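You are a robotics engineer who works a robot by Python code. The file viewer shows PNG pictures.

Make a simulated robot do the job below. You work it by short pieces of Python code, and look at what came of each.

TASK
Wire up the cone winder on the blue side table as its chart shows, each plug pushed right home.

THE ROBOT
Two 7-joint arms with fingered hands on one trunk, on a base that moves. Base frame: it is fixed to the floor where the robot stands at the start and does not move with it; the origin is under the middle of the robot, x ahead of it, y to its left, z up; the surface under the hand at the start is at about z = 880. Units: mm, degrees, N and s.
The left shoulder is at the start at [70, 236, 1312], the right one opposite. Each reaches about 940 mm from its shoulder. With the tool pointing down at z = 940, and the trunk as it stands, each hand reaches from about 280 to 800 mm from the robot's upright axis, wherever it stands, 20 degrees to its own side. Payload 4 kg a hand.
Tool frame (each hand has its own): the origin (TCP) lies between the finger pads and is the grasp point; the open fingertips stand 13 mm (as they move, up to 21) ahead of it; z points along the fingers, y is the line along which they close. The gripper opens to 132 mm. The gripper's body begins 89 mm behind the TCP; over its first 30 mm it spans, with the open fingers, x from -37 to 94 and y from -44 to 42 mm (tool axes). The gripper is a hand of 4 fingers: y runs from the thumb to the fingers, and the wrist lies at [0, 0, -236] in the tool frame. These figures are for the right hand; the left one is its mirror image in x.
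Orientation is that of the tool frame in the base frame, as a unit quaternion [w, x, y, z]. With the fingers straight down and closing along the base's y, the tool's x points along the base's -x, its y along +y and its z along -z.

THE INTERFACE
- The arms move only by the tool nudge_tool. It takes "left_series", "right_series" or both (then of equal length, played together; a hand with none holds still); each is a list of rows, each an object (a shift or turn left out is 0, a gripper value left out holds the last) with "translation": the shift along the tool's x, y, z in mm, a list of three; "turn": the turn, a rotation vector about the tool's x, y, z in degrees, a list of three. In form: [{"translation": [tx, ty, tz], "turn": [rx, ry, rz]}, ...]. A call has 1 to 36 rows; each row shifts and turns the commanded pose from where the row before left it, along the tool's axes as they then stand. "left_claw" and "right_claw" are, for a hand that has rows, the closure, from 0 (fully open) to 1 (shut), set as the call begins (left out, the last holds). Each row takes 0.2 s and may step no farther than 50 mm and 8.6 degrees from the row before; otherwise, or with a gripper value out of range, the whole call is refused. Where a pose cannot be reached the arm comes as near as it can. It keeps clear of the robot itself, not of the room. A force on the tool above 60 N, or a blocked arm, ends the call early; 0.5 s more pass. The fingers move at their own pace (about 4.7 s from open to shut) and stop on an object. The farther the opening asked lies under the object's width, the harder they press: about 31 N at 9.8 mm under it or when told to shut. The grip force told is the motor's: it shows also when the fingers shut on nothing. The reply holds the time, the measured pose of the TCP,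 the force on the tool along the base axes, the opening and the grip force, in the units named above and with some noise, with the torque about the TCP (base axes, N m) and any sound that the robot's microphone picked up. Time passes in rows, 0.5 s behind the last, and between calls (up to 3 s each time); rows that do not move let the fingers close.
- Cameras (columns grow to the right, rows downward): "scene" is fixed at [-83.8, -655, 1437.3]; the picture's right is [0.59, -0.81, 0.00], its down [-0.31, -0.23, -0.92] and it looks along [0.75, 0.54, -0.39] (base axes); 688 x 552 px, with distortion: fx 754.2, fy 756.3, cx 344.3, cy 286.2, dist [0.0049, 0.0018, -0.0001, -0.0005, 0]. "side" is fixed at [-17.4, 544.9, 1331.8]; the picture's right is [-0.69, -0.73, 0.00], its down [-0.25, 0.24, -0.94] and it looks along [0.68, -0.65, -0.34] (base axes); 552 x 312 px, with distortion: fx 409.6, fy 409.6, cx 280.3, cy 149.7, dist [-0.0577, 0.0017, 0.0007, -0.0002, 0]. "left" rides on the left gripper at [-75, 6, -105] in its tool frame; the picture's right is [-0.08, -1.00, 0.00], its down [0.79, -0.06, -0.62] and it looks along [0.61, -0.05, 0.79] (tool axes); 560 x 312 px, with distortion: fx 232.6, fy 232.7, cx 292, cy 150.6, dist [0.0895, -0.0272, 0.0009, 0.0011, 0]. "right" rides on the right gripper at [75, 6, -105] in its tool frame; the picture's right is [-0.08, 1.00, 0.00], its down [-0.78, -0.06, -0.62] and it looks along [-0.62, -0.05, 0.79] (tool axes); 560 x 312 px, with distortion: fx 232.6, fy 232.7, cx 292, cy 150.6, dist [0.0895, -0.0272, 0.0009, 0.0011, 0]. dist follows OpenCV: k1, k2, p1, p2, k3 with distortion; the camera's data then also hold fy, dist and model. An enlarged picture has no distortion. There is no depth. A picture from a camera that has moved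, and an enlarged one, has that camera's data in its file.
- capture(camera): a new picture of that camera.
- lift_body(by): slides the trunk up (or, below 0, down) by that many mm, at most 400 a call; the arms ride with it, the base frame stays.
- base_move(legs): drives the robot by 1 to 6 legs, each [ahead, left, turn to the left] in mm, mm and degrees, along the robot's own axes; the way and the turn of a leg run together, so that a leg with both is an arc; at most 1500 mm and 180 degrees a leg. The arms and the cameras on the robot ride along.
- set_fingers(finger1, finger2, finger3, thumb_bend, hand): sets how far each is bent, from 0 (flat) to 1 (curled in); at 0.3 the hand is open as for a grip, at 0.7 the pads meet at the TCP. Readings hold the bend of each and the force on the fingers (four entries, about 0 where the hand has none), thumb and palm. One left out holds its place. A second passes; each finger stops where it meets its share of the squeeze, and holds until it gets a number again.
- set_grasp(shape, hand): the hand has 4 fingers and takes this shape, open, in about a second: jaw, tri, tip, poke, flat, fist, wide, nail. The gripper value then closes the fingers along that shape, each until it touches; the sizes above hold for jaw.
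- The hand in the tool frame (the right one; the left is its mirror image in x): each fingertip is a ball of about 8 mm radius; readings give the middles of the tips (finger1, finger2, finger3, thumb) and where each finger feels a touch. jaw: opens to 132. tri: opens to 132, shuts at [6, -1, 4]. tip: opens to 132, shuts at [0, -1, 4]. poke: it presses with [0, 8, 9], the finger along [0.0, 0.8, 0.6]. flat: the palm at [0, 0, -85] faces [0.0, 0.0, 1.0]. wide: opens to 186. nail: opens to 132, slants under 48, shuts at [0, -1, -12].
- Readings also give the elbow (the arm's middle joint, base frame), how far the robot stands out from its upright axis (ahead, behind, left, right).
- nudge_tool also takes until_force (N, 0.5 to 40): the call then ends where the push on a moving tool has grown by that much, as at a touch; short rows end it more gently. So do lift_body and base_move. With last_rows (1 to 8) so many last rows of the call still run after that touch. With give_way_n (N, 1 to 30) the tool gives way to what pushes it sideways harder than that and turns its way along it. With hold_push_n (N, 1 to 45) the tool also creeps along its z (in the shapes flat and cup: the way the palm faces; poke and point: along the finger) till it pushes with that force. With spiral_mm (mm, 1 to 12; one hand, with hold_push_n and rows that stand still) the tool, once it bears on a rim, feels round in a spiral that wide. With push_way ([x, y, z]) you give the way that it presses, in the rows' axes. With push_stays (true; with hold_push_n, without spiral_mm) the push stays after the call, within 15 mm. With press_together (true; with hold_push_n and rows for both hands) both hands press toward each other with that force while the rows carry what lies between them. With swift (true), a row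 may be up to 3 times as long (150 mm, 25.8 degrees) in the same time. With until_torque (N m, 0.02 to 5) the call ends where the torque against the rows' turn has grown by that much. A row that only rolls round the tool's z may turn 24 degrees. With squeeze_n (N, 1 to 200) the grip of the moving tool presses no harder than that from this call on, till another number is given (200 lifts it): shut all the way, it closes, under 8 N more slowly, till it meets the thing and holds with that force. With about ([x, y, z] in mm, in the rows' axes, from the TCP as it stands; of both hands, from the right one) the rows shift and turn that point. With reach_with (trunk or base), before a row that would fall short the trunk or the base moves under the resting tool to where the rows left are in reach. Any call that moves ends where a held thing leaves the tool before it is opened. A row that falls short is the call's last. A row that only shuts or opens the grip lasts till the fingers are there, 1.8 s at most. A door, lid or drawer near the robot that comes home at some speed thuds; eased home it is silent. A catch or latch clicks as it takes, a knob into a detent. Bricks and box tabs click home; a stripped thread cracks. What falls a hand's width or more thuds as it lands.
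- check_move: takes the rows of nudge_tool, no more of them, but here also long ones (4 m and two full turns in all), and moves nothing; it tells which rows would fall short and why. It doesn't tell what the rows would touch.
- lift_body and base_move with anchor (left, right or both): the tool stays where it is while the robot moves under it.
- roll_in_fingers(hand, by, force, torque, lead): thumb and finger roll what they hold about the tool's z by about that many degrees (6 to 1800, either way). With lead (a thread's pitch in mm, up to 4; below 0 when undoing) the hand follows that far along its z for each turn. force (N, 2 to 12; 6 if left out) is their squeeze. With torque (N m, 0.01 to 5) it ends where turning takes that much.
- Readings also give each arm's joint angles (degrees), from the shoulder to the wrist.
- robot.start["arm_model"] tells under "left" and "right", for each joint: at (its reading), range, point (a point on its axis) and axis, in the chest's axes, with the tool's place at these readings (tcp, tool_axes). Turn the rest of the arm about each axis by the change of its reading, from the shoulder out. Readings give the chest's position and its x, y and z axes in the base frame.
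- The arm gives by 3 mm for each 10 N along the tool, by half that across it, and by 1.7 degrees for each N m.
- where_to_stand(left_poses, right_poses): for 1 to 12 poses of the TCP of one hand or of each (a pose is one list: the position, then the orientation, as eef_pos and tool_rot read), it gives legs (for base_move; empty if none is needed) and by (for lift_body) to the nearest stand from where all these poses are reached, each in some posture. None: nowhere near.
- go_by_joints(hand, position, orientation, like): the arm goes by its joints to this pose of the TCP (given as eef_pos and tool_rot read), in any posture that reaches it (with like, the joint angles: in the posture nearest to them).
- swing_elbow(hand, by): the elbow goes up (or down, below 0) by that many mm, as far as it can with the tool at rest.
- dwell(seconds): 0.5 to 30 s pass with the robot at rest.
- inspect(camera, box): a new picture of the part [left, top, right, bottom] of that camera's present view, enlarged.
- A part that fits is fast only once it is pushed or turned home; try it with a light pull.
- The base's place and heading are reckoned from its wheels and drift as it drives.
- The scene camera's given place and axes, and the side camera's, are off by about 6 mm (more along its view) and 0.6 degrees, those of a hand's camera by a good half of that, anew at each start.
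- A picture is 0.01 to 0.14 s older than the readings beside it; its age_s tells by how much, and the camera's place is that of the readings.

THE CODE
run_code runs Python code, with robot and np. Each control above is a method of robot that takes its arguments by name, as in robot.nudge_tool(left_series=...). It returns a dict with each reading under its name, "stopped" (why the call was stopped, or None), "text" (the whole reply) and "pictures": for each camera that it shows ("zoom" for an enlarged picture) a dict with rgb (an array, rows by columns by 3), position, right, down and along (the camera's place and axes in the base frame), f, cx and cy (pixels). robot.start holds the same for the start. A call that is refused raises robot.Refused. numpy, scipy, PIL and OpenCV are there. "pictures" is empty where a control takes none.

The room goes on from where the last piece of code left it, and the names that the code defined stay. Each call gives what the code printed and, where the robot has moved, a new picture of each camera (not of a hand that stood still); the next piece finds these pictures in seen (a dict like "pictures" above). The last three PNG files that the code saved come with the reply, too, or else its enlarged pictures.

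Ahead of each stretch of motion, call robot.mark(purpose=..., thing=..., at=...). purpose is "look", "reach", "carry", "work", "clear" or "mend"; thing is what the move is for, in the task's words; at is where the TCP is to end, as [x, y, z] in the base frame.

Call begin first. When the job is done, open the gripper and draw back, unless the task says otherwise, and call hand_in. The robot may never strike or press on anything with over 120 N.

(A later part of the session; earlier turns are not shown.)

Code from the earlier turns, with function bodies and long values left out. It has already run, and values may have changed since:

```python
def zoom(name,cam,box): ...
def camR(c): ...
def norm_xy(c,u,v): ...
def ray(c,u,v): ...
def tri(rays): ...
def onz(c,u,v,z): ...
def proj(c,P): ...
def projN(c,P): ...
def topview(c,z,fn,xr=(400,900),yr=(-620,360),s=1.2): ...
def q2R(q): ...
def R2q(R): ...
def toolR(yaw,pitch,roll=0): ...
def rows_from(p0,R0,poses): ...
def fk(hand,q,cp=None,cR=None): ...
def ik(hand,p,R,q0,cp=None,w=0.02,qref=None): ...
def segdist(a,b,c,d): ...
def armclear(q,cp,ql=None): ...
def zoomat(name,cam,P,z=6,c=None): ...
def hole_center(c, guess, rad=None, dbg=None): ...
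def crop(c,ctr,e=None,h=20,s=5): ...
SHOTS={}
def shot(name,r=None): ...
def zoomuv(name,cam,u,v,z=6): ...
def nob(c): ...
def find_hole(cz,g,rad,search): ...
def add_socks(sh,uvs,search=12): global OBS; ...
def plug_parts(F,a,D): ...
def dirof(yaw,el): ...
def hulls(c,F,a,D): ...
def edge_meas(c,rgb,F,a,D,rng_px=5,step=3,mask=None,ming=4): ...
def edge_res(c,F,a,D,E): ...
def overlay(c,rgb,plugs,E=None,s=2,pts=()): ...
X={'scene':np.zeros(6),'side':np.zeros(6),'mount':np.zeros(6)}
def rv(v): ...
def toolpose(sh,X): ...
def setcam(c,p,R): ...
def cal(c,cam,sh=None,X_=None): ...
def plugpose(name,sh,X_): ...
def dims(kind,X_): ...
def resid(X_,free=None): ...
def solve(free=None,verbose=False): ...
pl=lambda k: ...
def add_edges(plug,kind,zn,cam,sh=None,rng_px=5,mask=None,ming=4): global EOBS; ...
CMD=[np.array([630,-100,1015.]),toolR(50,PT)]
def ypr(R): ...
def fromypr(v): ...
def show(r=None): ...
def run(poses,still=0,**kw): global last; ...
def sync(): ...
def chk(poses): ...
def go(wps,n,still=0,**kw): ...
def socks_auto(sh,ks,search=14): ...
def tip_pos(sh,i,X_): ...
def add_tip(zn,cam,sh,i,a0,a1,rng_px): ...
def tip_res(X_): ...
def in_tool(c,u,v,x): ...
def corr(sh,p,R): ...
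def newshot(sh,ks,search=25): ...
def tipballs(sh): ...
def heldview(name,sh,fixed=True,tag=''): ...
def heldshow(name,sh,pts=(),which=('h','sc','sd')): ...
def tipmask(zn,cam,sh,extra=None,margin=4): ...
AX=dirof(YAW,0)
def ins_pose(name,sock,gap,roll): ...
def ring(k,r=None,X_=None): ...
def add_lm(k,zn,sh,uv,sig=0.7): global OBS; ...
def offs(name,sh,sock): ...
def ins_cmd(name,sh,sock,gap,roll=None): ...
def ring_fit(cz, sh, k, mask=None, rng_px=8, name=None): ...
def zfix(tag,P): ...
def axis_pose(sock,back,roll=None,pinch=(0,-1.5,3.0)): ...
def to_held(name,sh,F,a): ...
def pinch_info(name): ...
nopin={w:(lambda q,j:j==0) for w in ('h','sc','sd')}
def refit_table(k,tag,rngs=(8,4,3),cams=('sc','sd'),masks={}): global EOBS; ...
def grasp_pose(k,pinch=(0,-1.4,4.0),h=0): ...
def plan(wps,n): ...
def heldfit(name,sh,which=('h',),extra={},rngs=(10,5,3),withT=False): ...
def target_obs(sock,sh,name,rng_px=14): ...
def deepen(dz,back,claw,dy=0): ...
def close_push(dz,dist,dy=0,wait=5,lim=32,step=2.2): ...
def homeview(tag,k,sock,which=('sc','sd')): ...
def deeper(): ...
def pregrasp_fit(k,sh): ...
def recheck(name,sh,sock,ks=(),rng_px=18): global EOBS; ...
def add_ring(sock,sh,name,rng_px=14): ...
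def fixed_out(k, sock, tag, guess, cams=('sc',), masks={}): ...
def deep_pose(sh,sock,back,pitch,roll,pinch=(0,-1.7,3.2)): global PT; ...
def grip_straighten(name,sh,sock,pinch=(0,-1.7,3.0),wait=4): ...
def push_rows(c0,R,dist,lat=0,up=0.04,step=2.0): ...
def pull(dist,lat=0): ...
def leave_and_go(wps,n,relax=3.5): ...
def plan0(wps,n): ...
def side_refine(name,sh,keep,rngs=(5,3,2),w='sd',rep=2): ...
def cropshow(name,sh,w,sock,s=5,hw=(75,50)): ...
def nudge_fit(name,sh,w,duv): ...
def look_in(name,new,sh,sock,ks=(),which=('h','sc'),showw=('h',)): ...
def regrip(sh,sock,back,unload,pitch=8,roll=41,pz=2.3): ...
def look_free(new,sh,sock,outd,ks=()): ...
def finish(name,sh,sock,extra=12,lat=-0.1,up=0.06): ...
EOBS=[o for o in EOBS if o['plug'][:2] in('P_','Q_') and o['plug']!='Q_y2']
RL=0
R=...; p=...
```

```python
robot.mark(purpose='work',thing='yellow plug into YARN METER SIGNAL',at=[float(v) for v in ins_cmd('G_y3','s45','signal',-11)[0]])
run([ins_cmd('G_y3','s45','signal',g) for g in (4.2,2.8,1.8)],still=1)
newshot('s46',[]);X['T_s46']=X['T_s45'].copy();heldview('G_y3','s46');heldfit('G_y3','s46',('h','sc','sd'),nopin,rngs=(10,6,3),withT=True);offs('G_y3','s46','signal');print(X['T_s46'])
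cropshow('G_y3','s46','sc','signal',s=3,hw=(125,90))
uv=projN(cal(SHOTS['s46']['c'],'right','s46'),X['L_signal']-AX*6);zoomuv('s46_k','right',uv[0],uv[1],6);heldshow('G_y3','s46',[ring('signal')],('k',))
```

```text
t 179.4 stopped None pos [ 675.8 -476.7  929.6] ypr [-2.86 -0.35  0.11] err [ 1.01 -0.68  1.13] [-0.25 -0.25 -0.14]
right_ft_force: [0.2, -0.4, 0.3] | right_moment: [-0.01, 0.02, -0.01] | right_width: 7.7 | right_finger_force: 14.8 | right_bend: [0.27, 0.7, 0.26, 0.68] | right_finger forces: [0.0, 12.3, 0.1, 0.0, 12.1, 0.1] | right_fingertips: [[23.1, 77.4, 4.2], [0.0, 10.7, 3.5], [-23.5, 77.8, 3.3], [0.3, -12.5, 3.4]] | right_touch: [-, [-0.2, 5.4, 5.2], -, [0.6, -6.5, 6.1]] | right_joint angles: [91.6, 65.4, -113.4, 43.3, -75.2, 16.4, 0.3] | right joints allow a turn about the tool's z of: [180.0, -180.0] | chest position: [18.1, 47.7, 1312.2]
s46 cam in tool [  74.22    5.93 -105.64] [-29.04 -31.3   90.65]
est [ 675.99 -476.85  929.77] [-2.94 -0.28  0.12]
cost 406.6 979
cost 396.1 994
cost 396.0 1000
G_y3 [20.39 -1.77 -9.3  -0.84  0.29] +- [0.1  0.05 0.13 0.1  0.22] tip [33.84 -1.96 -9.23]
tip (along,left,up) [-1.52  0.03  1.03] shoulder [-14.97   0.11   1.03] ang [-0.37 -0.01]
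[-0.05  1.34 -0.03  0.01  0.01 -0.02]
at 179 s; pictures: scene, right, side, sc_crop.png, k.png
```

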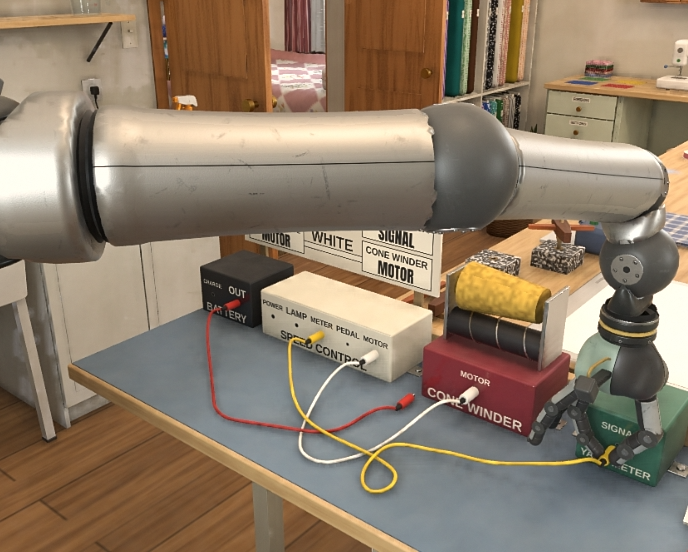

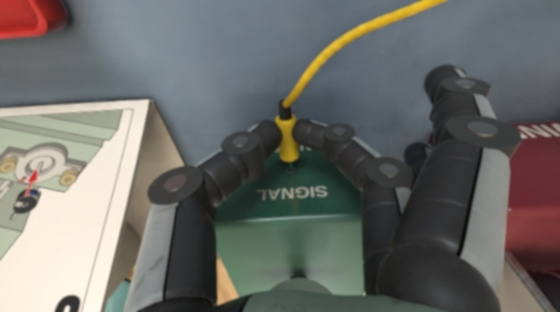

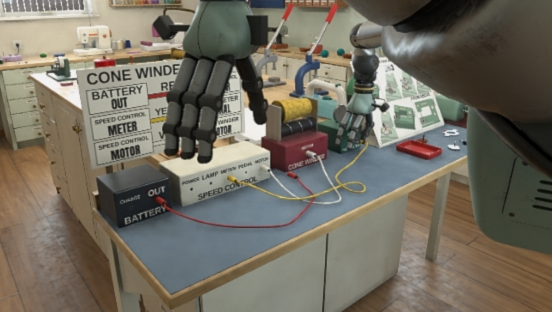

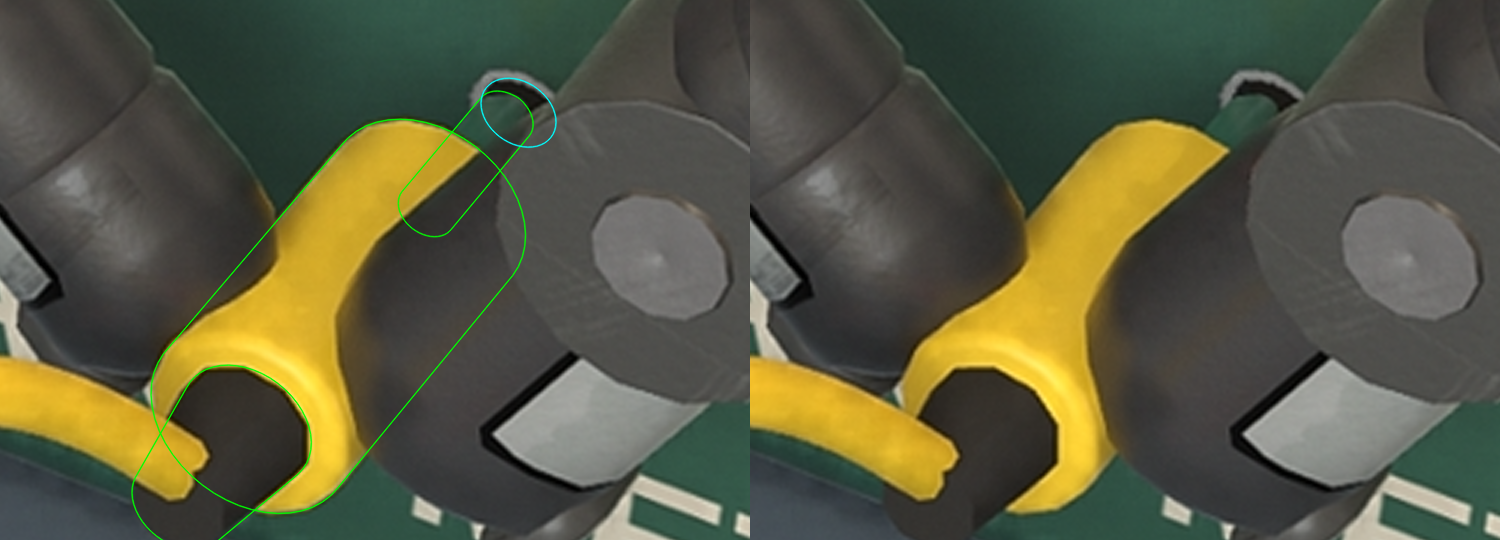

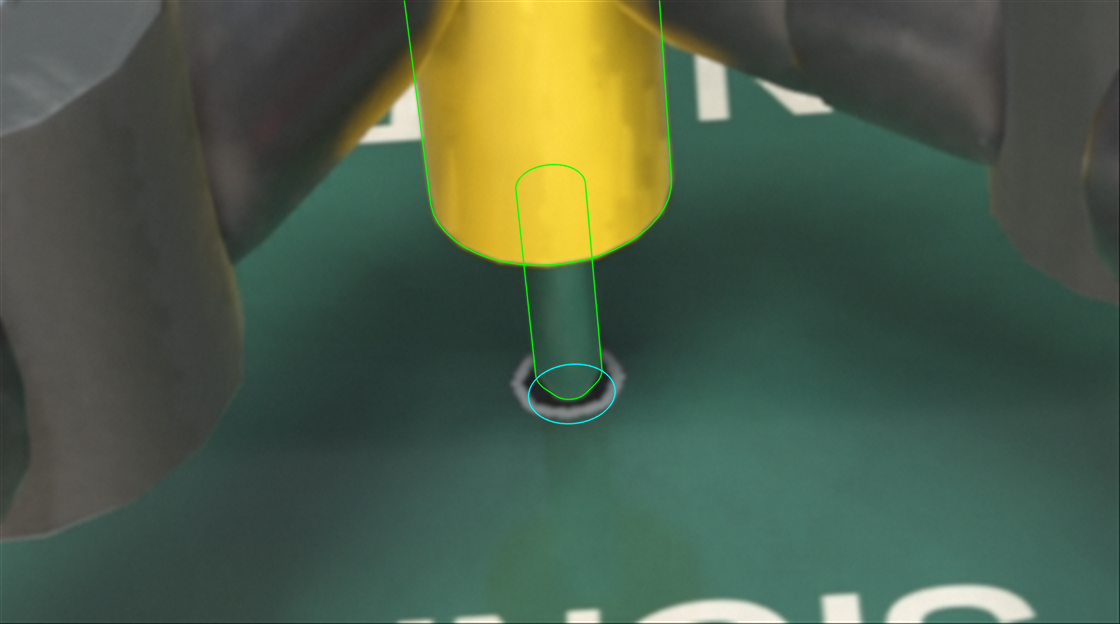

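```python
target_obs('signal','s46','G_y3',rng_px=22);offs('G_y3','s46','signal');print(X['T_s46'],X['L_signal']);heldshow('G_y3','s46',[ring('signal')],('k',));cropshow('G_y3','s46','sc','signal',s=3,hw=(125,90));cropshow('G_y3','s46','sd','signal')
```

```text
ring shift [-2.13 -7.03] dr -0.29645451874104545 n 28
T_s46 [ 0.58  1.41  0.36  0.01 -0.01  0.04] +- [0.34 0.11 0.37 0.1  0.1  0.1 ]
cost 379.5 667
tip (along,left,up) [-0.89  0.17  1.43] shoulder [-14.34   0.24   1.43] ang [-0.31  0.02]
[ 0.58  1.41  0.36  0.01 -0.01  0.04] [ 711.1  -479.31  919.3 ]
at 179 s; pictures: k.png, sc_crop.png, sd_crop.png
```

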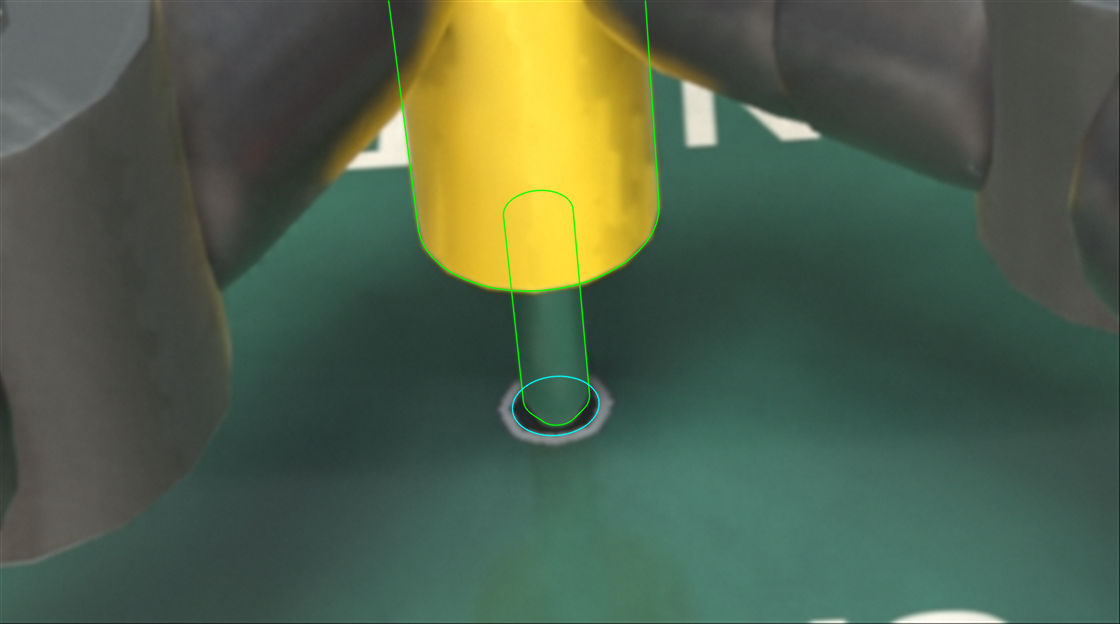

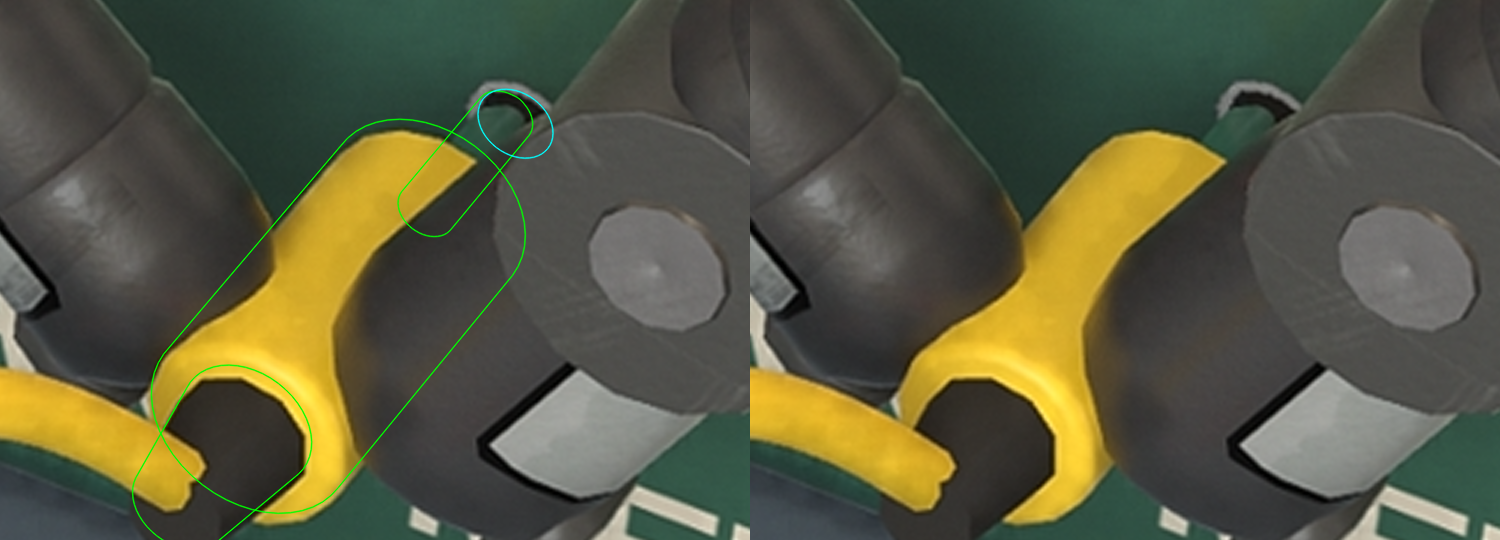

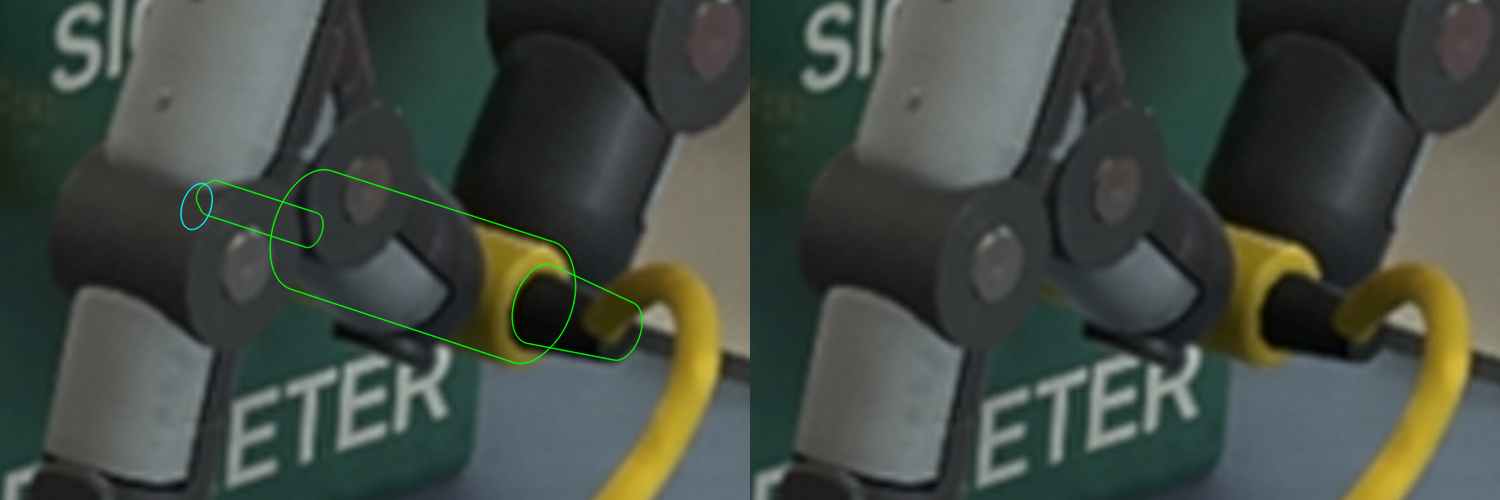

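```python
solve(['G_y3','T_s46','T_s45']);offs('G_y3','s45','signal');offs('G_y3','s46','signal')
for s in ['s%d'%i for i in range(36,47)]:
    if s in SHOTS:
        p,R=toolpose(s,X);c=SHOTS[s]['cmd'];print(s,c[0],ypr(c[1]),'est-cmd',p-c[0],ypr(R)-ypr(c[1]),'T',X['T_'+s][:3])
```

```text
cost 410.4 1002
tip (along,left,up) [-5.36 -0.06 -0.78] shoulder [-18.81   0.14  -0.73] ang [-0.84 -0.21]
tip (along,left,up) [-0.49  0.12  0.93] shoulder [-13.94   0.2    0.87] ang [-0.34  0.25]
s36 [ 672.45 -477.56  928.99] [-3.26 -0.98 10.  ] est-cmd [-0.21  2.35  0.75] [-0.53 -0.06 -0.21] T [1.   1.75 0.53]
s37 [ 676.19 -480.22  928.35] [-2.93 -0.02 10.21] est-cmd [-1.18  2.89  0.75] [-0.34 -0.16 -0.25] T [-0.22  2.03  0.13]
s38 [ 688.38 -481.42  928.32] [-3.05  0.11 10.25] est-cmd [-2.    2.53  3.12] [-0.22 -0.33 -0.25] T [ 0.47  0.24 -0.01]
s39 [ 680.67 -480.23  917.6 ] [-7.62 21.41 13.98] est-cmd [-3.59  3.61  1.29] [-0.16 -0.2  -0.07] T [0.44 0.69 0.51]
s41 [ 682.52 -481.04  917.4 ] [-7.62 21.41 13.98] est-cmd [-3.47  1.94  0.25] [-0.32 -0.2  -0.02] T [-0.06  1.22  0.35]
s43 [ 667.66 -464.5   910.81] [-7.04 -0.   -0.8 ] est-cmd [1.3  1.59 0.46] [ 0.06  0.03 -0.07] T [1.03 1.65 0.51]
s44 [ 665.2  -464.91  892.62] [-7.28 -0.03 -0.73] est-cmd [-0.17  1.41  1.28] [-0.09  0.01 -0.16] T [-0.19  1.03 -0.21]
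s45 [ 671.43 -475.33  927.78] [-3.43 -0.5  -0.  ] est-cmd [0.68 0.32 0.44] [ 0.01 -0.19 -0.24] T [0.87 1.57 0.57]
s46 [ 674.79 -476.02  928.47] [-2.62 -0.1   0.25] est-cmd [2.08 0.55 1.21] [-0.31 -0.13 -0.12] T [ 0.88  1.38 -0.09]
at 179 s; pictures: none, as the robot has not moved
```

```python
P=[ins_cmd('G_y3','s46','signal',g) for g in (0.6,0.2,-0.8,-2.0,-3.0)];print([p-CMD[0] for p,R in P])
run(P,still=2)
newshot('s47',[]);X['T_s47']=X['T_s46'].copy();X['G_y3b']=X['G_y3'].copy();heldview('G_y3b','s47');heldfit('G_y3b','s47',('h','sc','sd'),nopin,rngs=(12,6,3),withT=True);offs('G_y3b','s47','signal');cropshow('G_y3b','s47','sc','signal',s=3,hw=(125,90));heldshow('G_y3b','s47',[ring('signal')],('h',))
```

```text
[array([-0.1 , -0.3 , -0.79]), array([ 0.3 , -0.32, -0.79]), array([ 1.3 , -0.38, -0.79]), array([ 2.5 , -0.45, -0.79]), array([ 3.5 , -0.51, -0.79])]
t 180.9 stopped None pos [ 680.  -476.5  926.9] ypr [-2.41 -0.46  0.22] err [ 1.72  0.03 -0.78] [-0.13 -0.11  0.09]
right_ft_force: [-1.3, 0.0, 0.4] | right_mean force: [-1.46, -0.35, 0.45] | right_moment: [-0.01, 0.0, -0.03] | right_width: 7.7 | right_finger_force: 15.2 | right_bend: [0.27, 0.7, 0.26, 0.68] | right_finger forces: [0.0, 12.4, 0.0, 0.1, 12.7, 0.0] | right_fingertips: [[23.1, 77.4, 4.2], [0.0, 10.7, 3.5], [-23.5, 77.8, 3.3], [0.3, -12.5, 3.4]] | right_touch: [-, [-0.1, 4.5, 5.3], -, [0.4, -6.6, 6.2]] | right_joint angles: [90.8, 63.9, -113.9, 40.8, -74.9, 17.7, -0.9] | right joints allow a turn about the tool's z of: [180.0, -180.0] | chest position: [17.9, 47.9, 1312.2]
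s47 cam in tool [  75.48    4.47 -103.68] [-29.   -31.4   90.66]
est [ 679.67 -477.25  926.29] [-2.5  -0.38  0.19]
cost 425.1 830
cost 402.4 841
cost 401.0 841
G_y3b [19.75 -2.01 -7.36 -1.68  3.02] +- [0.28 0.08 0.35 0.16 0.38] tip [33.18 -2.41 -6.65]
tip (along,left,up) [ 1.86 -0.22  0.53] shoulder [-11.57  -0.04  -0.09] ang [-0.77  2.64]
at 181 s; pictures: scene, right, side, sc_crop.png, h.png
```

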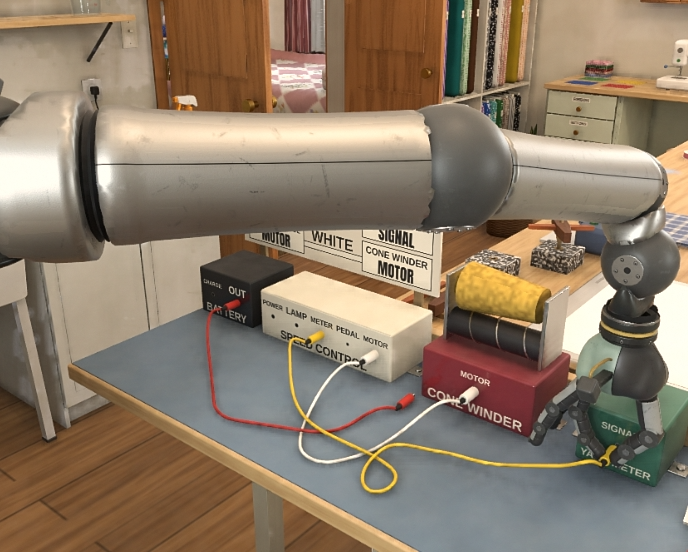

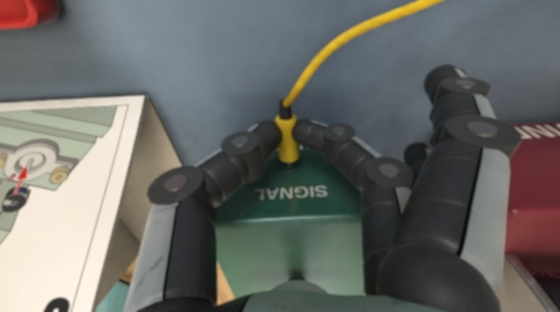

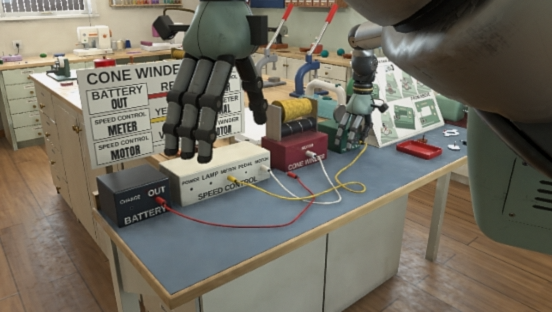

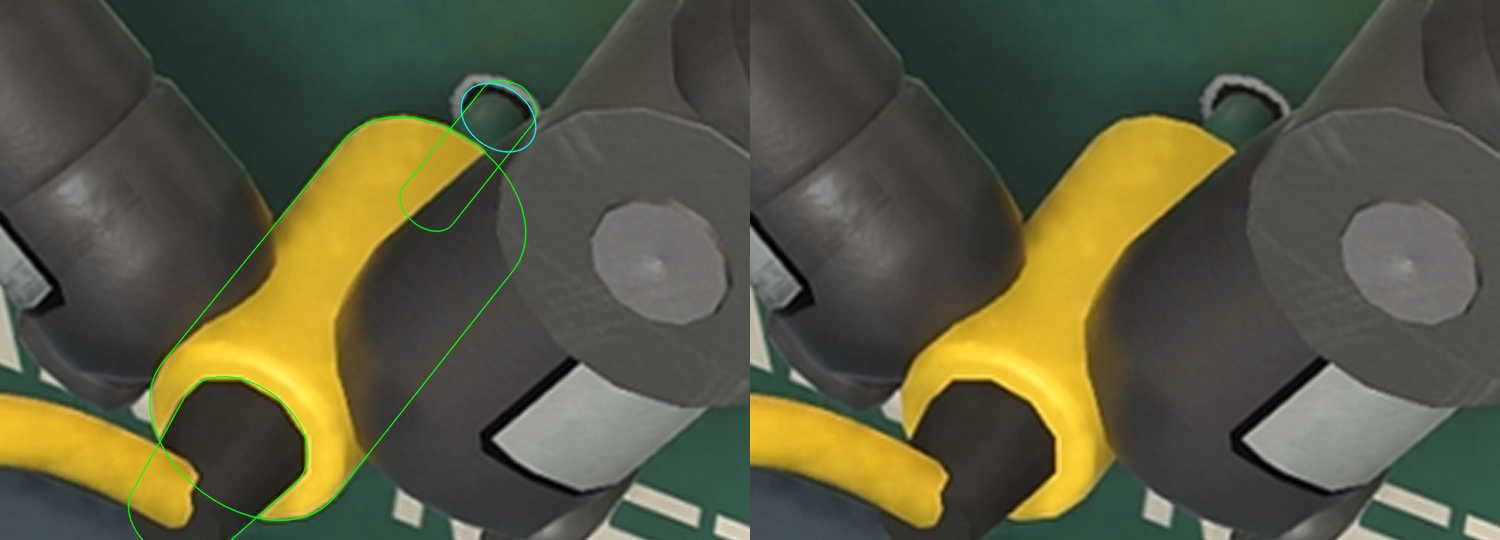

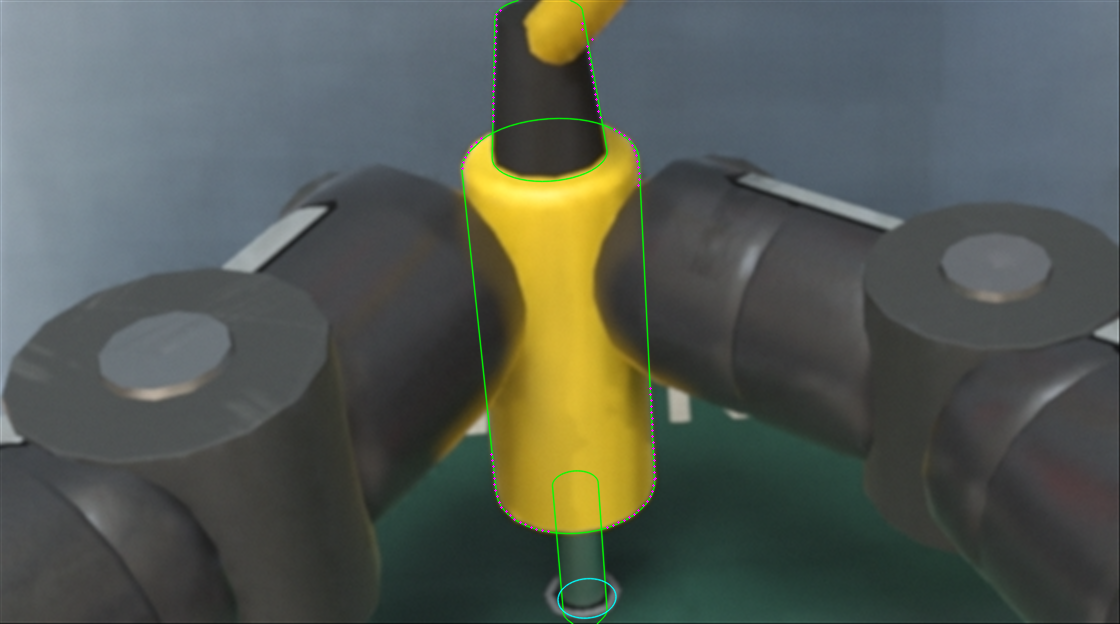

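```python
run(push_rows(CMD[0].copy(),CMD[1],8.6,lat=-0.02,up=0.06,step=1.6),still=2)
newshot('s48',[]);X['T_s48']=X['T_s47'].copy();X['G_y3c']=X['G_y3b'].copy();heldview('G_y3c','s48');heldfit('G_y3c','s48',('h','sc','sd'),nopin,rngs=(16,10,6,3),withT=True);offs('G_y3c','s48','signal');print('est-cmd',toolpose('s48',X)[0]-CMD[0]);cropshow('G_y3c','s48','sc','signal',s=3,hw=(125,90));heldshow('G_y3c','s48',[ring('signal')],('h',))
```

```text
t 182.8 stopped None pos [ 685.3 -478.6  928.6] ypr [-2.52 -0.58  0.33] err [-1.56 -1.38  0.4 ] [-0.25 -0.23  0.2 ]
right_ft_force: [-5.3, 0.0, 0.2] | right_mean force: [-4.45, 0.48, 0.3] | right_moment: [0.0, 0.03, -0.02] | right_width: 7.7 | right_finger_force: 15.2 | right_bend: [0.27, 0.7, 0.26, 0.68] | right_finger forces: [0.0, 12.9, 0.0, 0.0, 12.2, 0.1] | right_fingertips: [[23.1, 77.4, 4.2], [0.0, 10.7, 3.5], [-23.5, 77.8, 3.3], [0.3, -12.5, 3.4]] | right_touch: [-, [0.1, 4.6, 6.2], -, [0.3, -6.2, 6.5]] | right_joint angles: [90.3, 61.2, -115.1, 36.0, -75.3, 20.2, -2.7] | right joints allow a turn about the tool's z of: [190.0, -180.0] | chest position: [18.0, 48.4, 1312.1]
s48 cam in tool [  76.32    6.91 -105.19] [-28.9  -31.25  90.48]
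est [ 684.63 -478.32  928.57] [-2.51 -0.57  0.29]
cost 432.0 844
cost 418.5 842
cost 410.8 844
cost 409.1 843
G_y3c [19.33 -1.42 -8.68 -0.22 -0.23] +- [0.29 0.06 0.38 0.13 0.35] tip [32.78 -1.47 -8.74]
tip (along,left,up) [ 6.64 -0.28  0.61] shoulder [-6.8  -0.44  0.8 ] ang [ 0.7 -0.8]
est-cmd [-1.75  0.09  0.78]
at 183 s; pictures: scene, right, side, sc_crop.png, h.png
```

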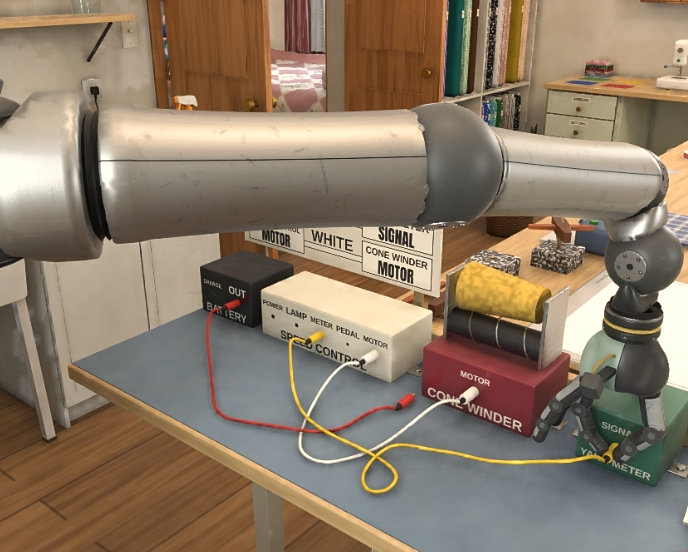

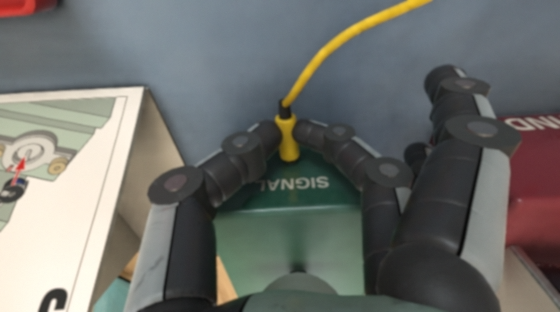

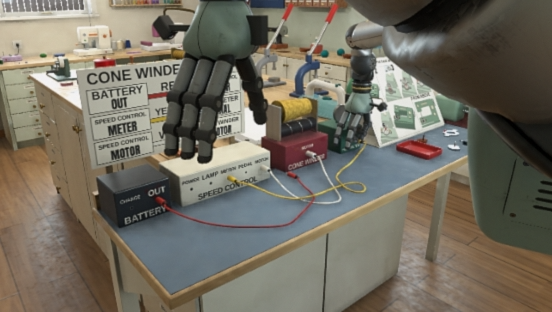

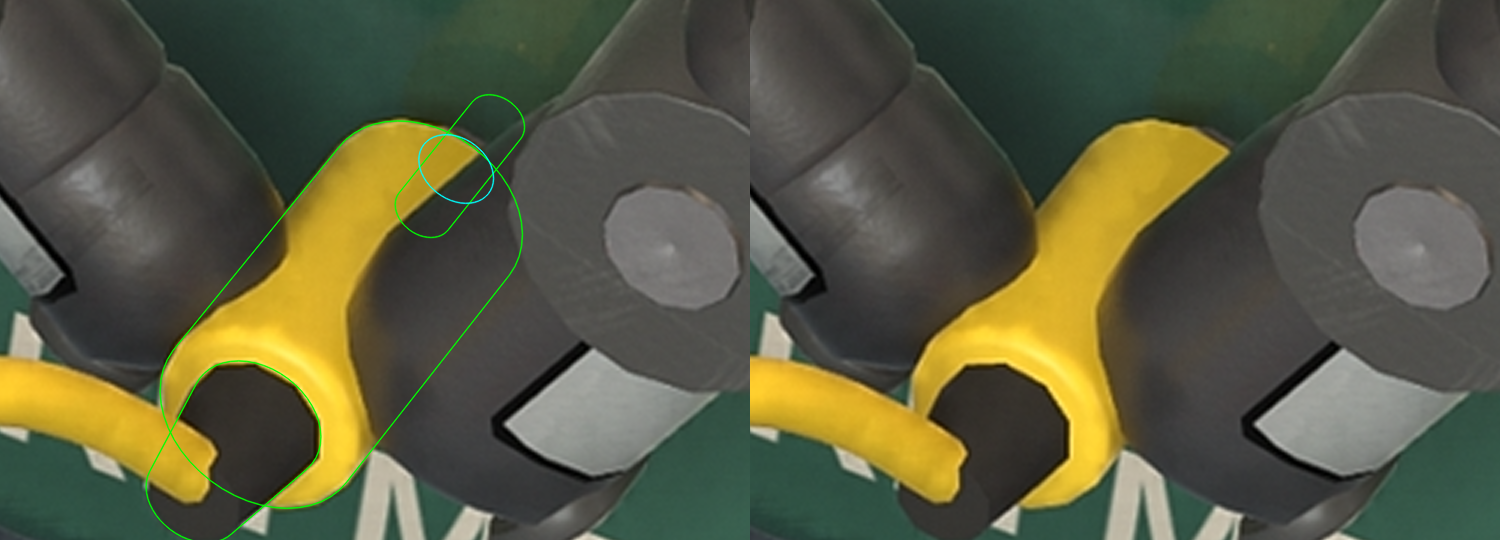

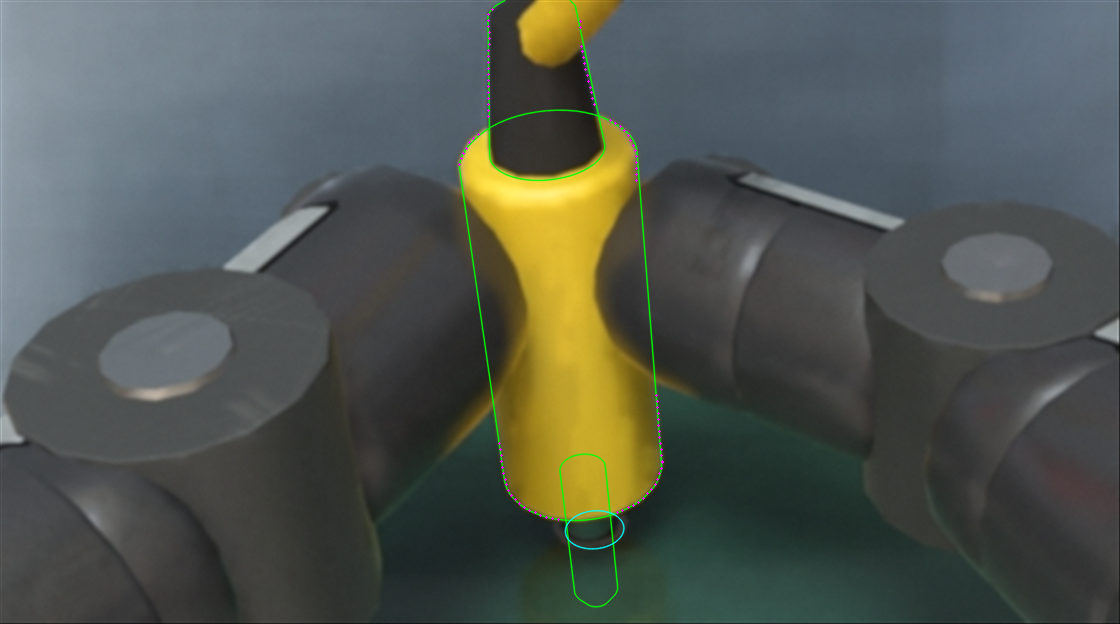

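```python
c0=CMD[0].copy()
pre=[(c0-s*(AX+[0,0,0.03])*2.6,CMD[1]) for s in [0.6,1]]
run(pre)
p,R=deep_pose('s45','signal',27.6,13,7,pinch=(0,-1.9,2.8));p=p+[1.0,-1.0,0];print(p-CMD[0],ypr(R))
run([(CMD[0].copy(),CMD[1])]+plan([(p,R)],4),still=1,right_claw=0.865)
look_free('G_y3d','s49','signal',6.7)
```

```text
t 183.5 stopped None pos [ 684.3 -477.4  929.1] ypr [-2.41 -0.35  0.22] err [ 0.04 -0.34  0.98] [-0.13  0.    0.1 ]
right_ft_force: [-0.9, 0.2, 0.0] | right_moment: [0.0, -0.02, -0.01] | right_width: 7.7 | right_finger_force: 15.1 | right_bend: [0.27, 0.7, 0.26, 0.68] | right_finger forces: [0.1, 12.8, 0.1, 0.0, 12.5, 0.1] | right_fingertips: [[23.1, 77.4, 4.2], [0.0, 10.7, 3.5], [-23.5, 77.8, 3.3], [0.3, -12.5, 3.4]] | right_touch: [-, [-0.5, 4.5, 6.0], -, [0.4, -5.2, 6.2]] | right_joint angles: [90.4, 61.9, -114.7, 37.3, -75.1, 19.4, -2.3] | right joints allow a turn about the tool's z of: [180.0, -180.0] | chest position: [18.2, 49.2, 1311.6]
[-0.94 -0.33 -6.32] [-5.05 13.09  7.43]
t 186.0 stopped None pos [ 683.  -477.5  922.7] ypr [-4.89 13.05  7.37] err [-0.33 -0.11  0.91] [ 0.16 -0.04 -0.05]
right_ft_force: [0.2, 0.2, -0.7] | right_moment: [0.05, 0.01, 0.0] | right_width: 17.8 | right_finger_force: 0.0 | right_bend: [0.02, 0.64, 0.03, 0.64] | right_finger forces: [0.0, 0.0, 0.0, 0.1, 0.0, 0.0] | right_fingertips: [[22.4, 101.2, -12.5], [-0.5, 16.7, 6.2], [-22.5, 100.7, -11.3], [0.3, -19.2, 3.4]] | right_joint angles: [87.7, 80.5, -105.2, 61.7, -60.3, 13.9, 6.7] | right joints allow a turn about the tool's z of: [170.0, -180.0] | chest position: [18.2, 48.8, 1311.6]
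s49 cam in tool [  75.63    4.93 -106.25] [-28.81 -31.17  90.77]
est [ 682.44 -478.07  922.87] [-5.01 12.98  7.4 ]
cost 517.2 967
cost 474.5 959
cost 437.5 962
cost 416.7 971
G_y3d [ 19.65  -1.99  -7.49   0.03 -12.07] +- [0.31 0.06 0.37 0.1  0.33] tip [ 32.8   -1.98 -10.3 ]
tip (along,left,up) [ 5.56 -0.58  1.36] shoulder [-7.89 -0.58  1.12] ang [-0.01  1.01]
axis crosses the finger plane at tool [ 0.   -2.    3.28] behind the shoulder by 20.1
est-cmd [-0.85  0.8   1.69]
at 186 s; pictures: scene, right, side, h.png, sd_crop.png, sc_crop.png
```

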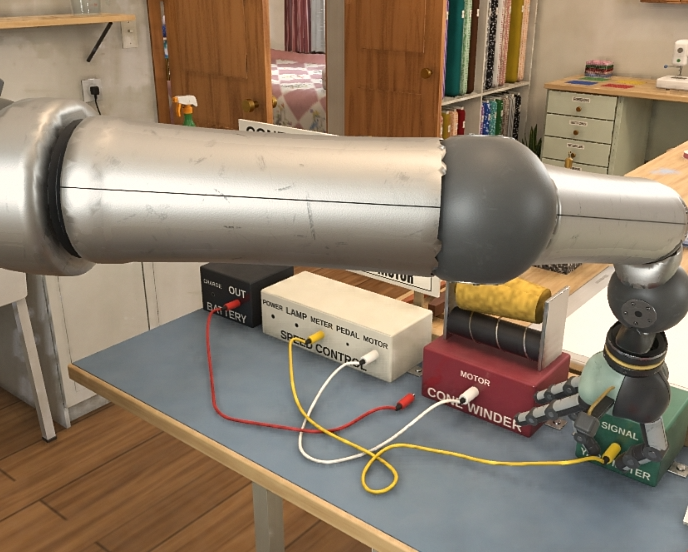

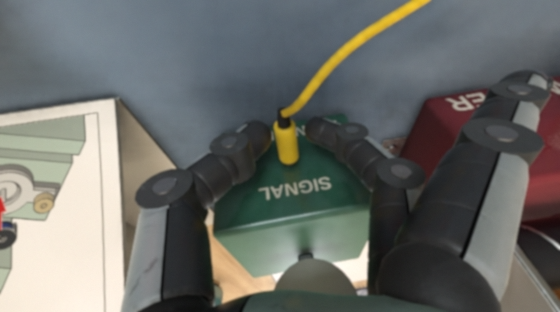

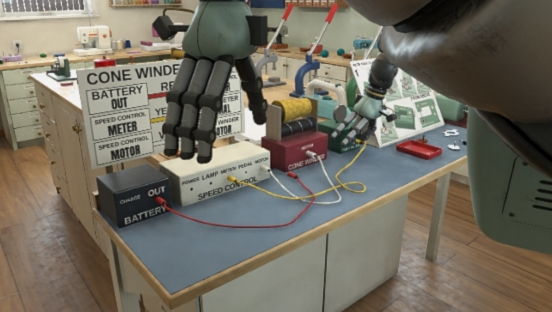

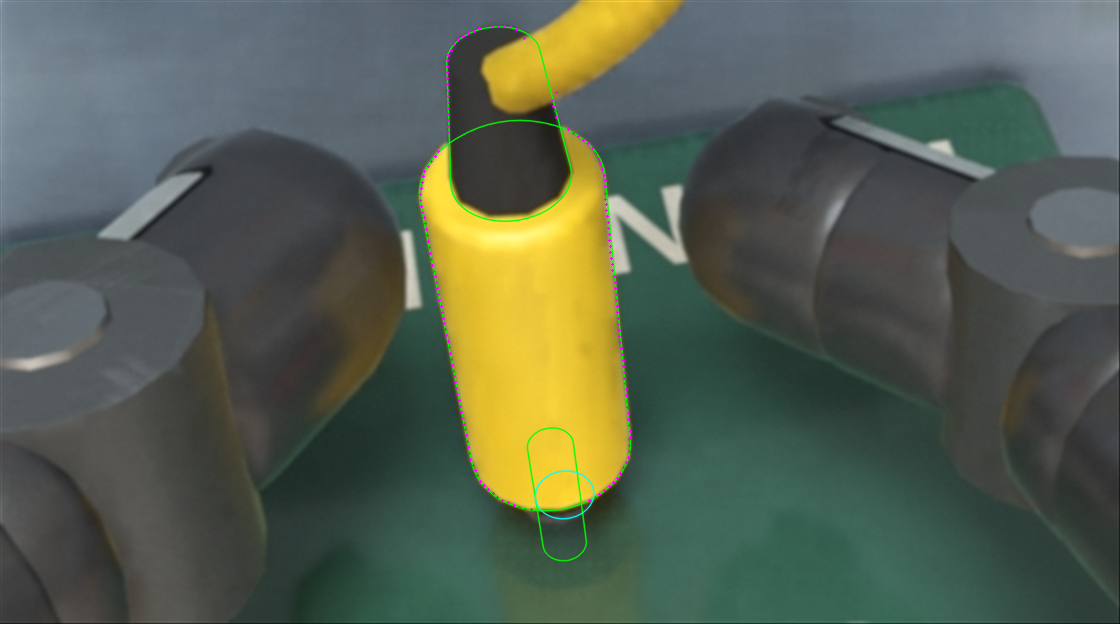

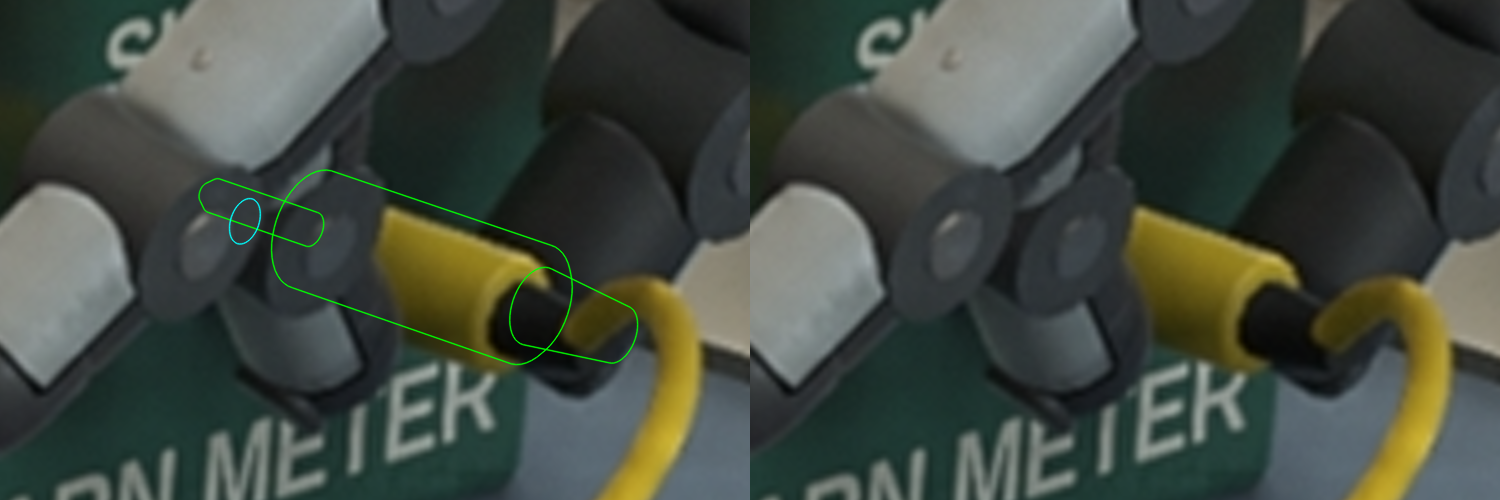

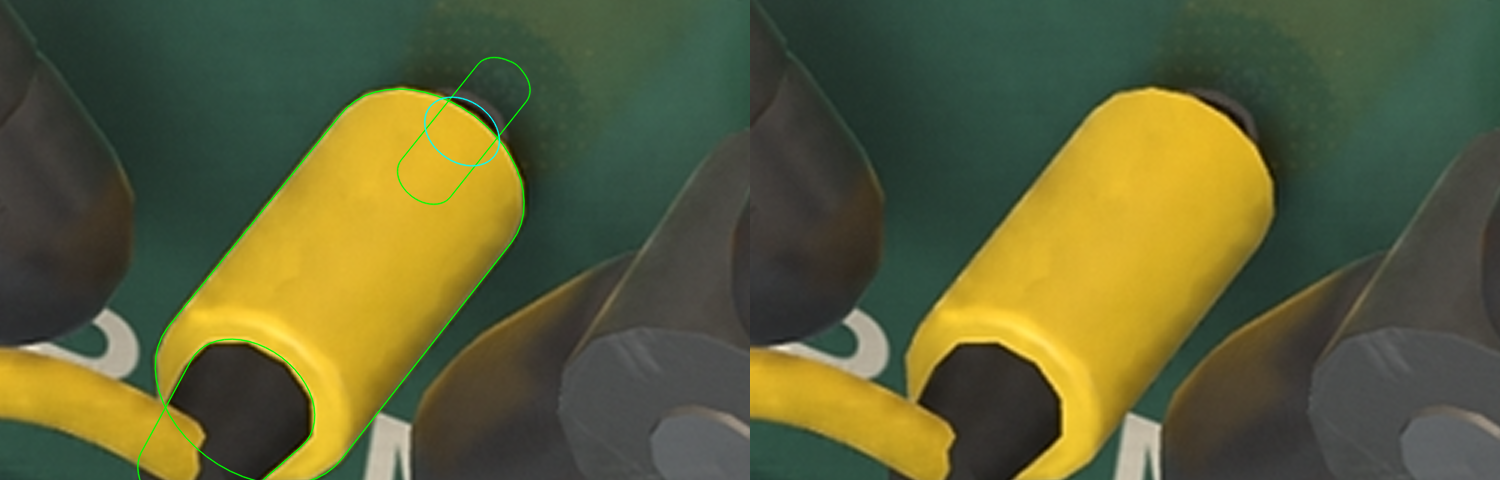

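```python
EOBS=[o for o in EOBS if o['plug'][:2] in('P_','Q_') or (o['plug']=='G_y3d' and not str(o.get('zn',o.get('z',''))).endswith('_sd'))]
print(EOBS[-1].keys())
nudge_fit('G_y3d','s49','sd',np.array([-4.0,2.6]))
heldfit('G_y3d','s49',('h','sc','sd'),nopin,rngs=(6,4,3),withT=True);offs('G_y3d','s49','signal');pinch_info('G_y3d');print(X['T_s49'],'est-cmd',toolpose('s49',X)[0]-CMD[0])
heldshow('G_y3d','s49',[ring('signal')]+tipballs('s49'),('h',));cropshow('G_y3d','s49','sd','signal');cropshow('G_y3d','s49','sc','signal',s=3,hw=(125,90))
```

```text
dict_keys(['plug', 'kind', 'zn', 'cam', 'shot', 'c', 'E'])
cost 440.9 972
cost 422.9 965
cost 417.1 974
cost 416.6 975
G_y3d [ 19.72  -2.02  -7.54  -0.03 -11.96] +- [0.28 0.04 0.35 0.1  0.28] tip [ 32.87  -2.02 -10.33]
tip (along,left,up) [ 5.69 -0.57  1.32] shoulder [-7.76 -0.55  1.05] ang [-0.07  1.12]
axis crosses the finger plane at tool [ 0.   -2.    3.36] behind the shoulder by 20.2
[ 0.1   1.52  0.6   0.   -0.01  0.01] est-cmd [-0.79  0.84  1.67]
at 186 s; pictures: h.png, sd_crop.png, sc_crop.png
```

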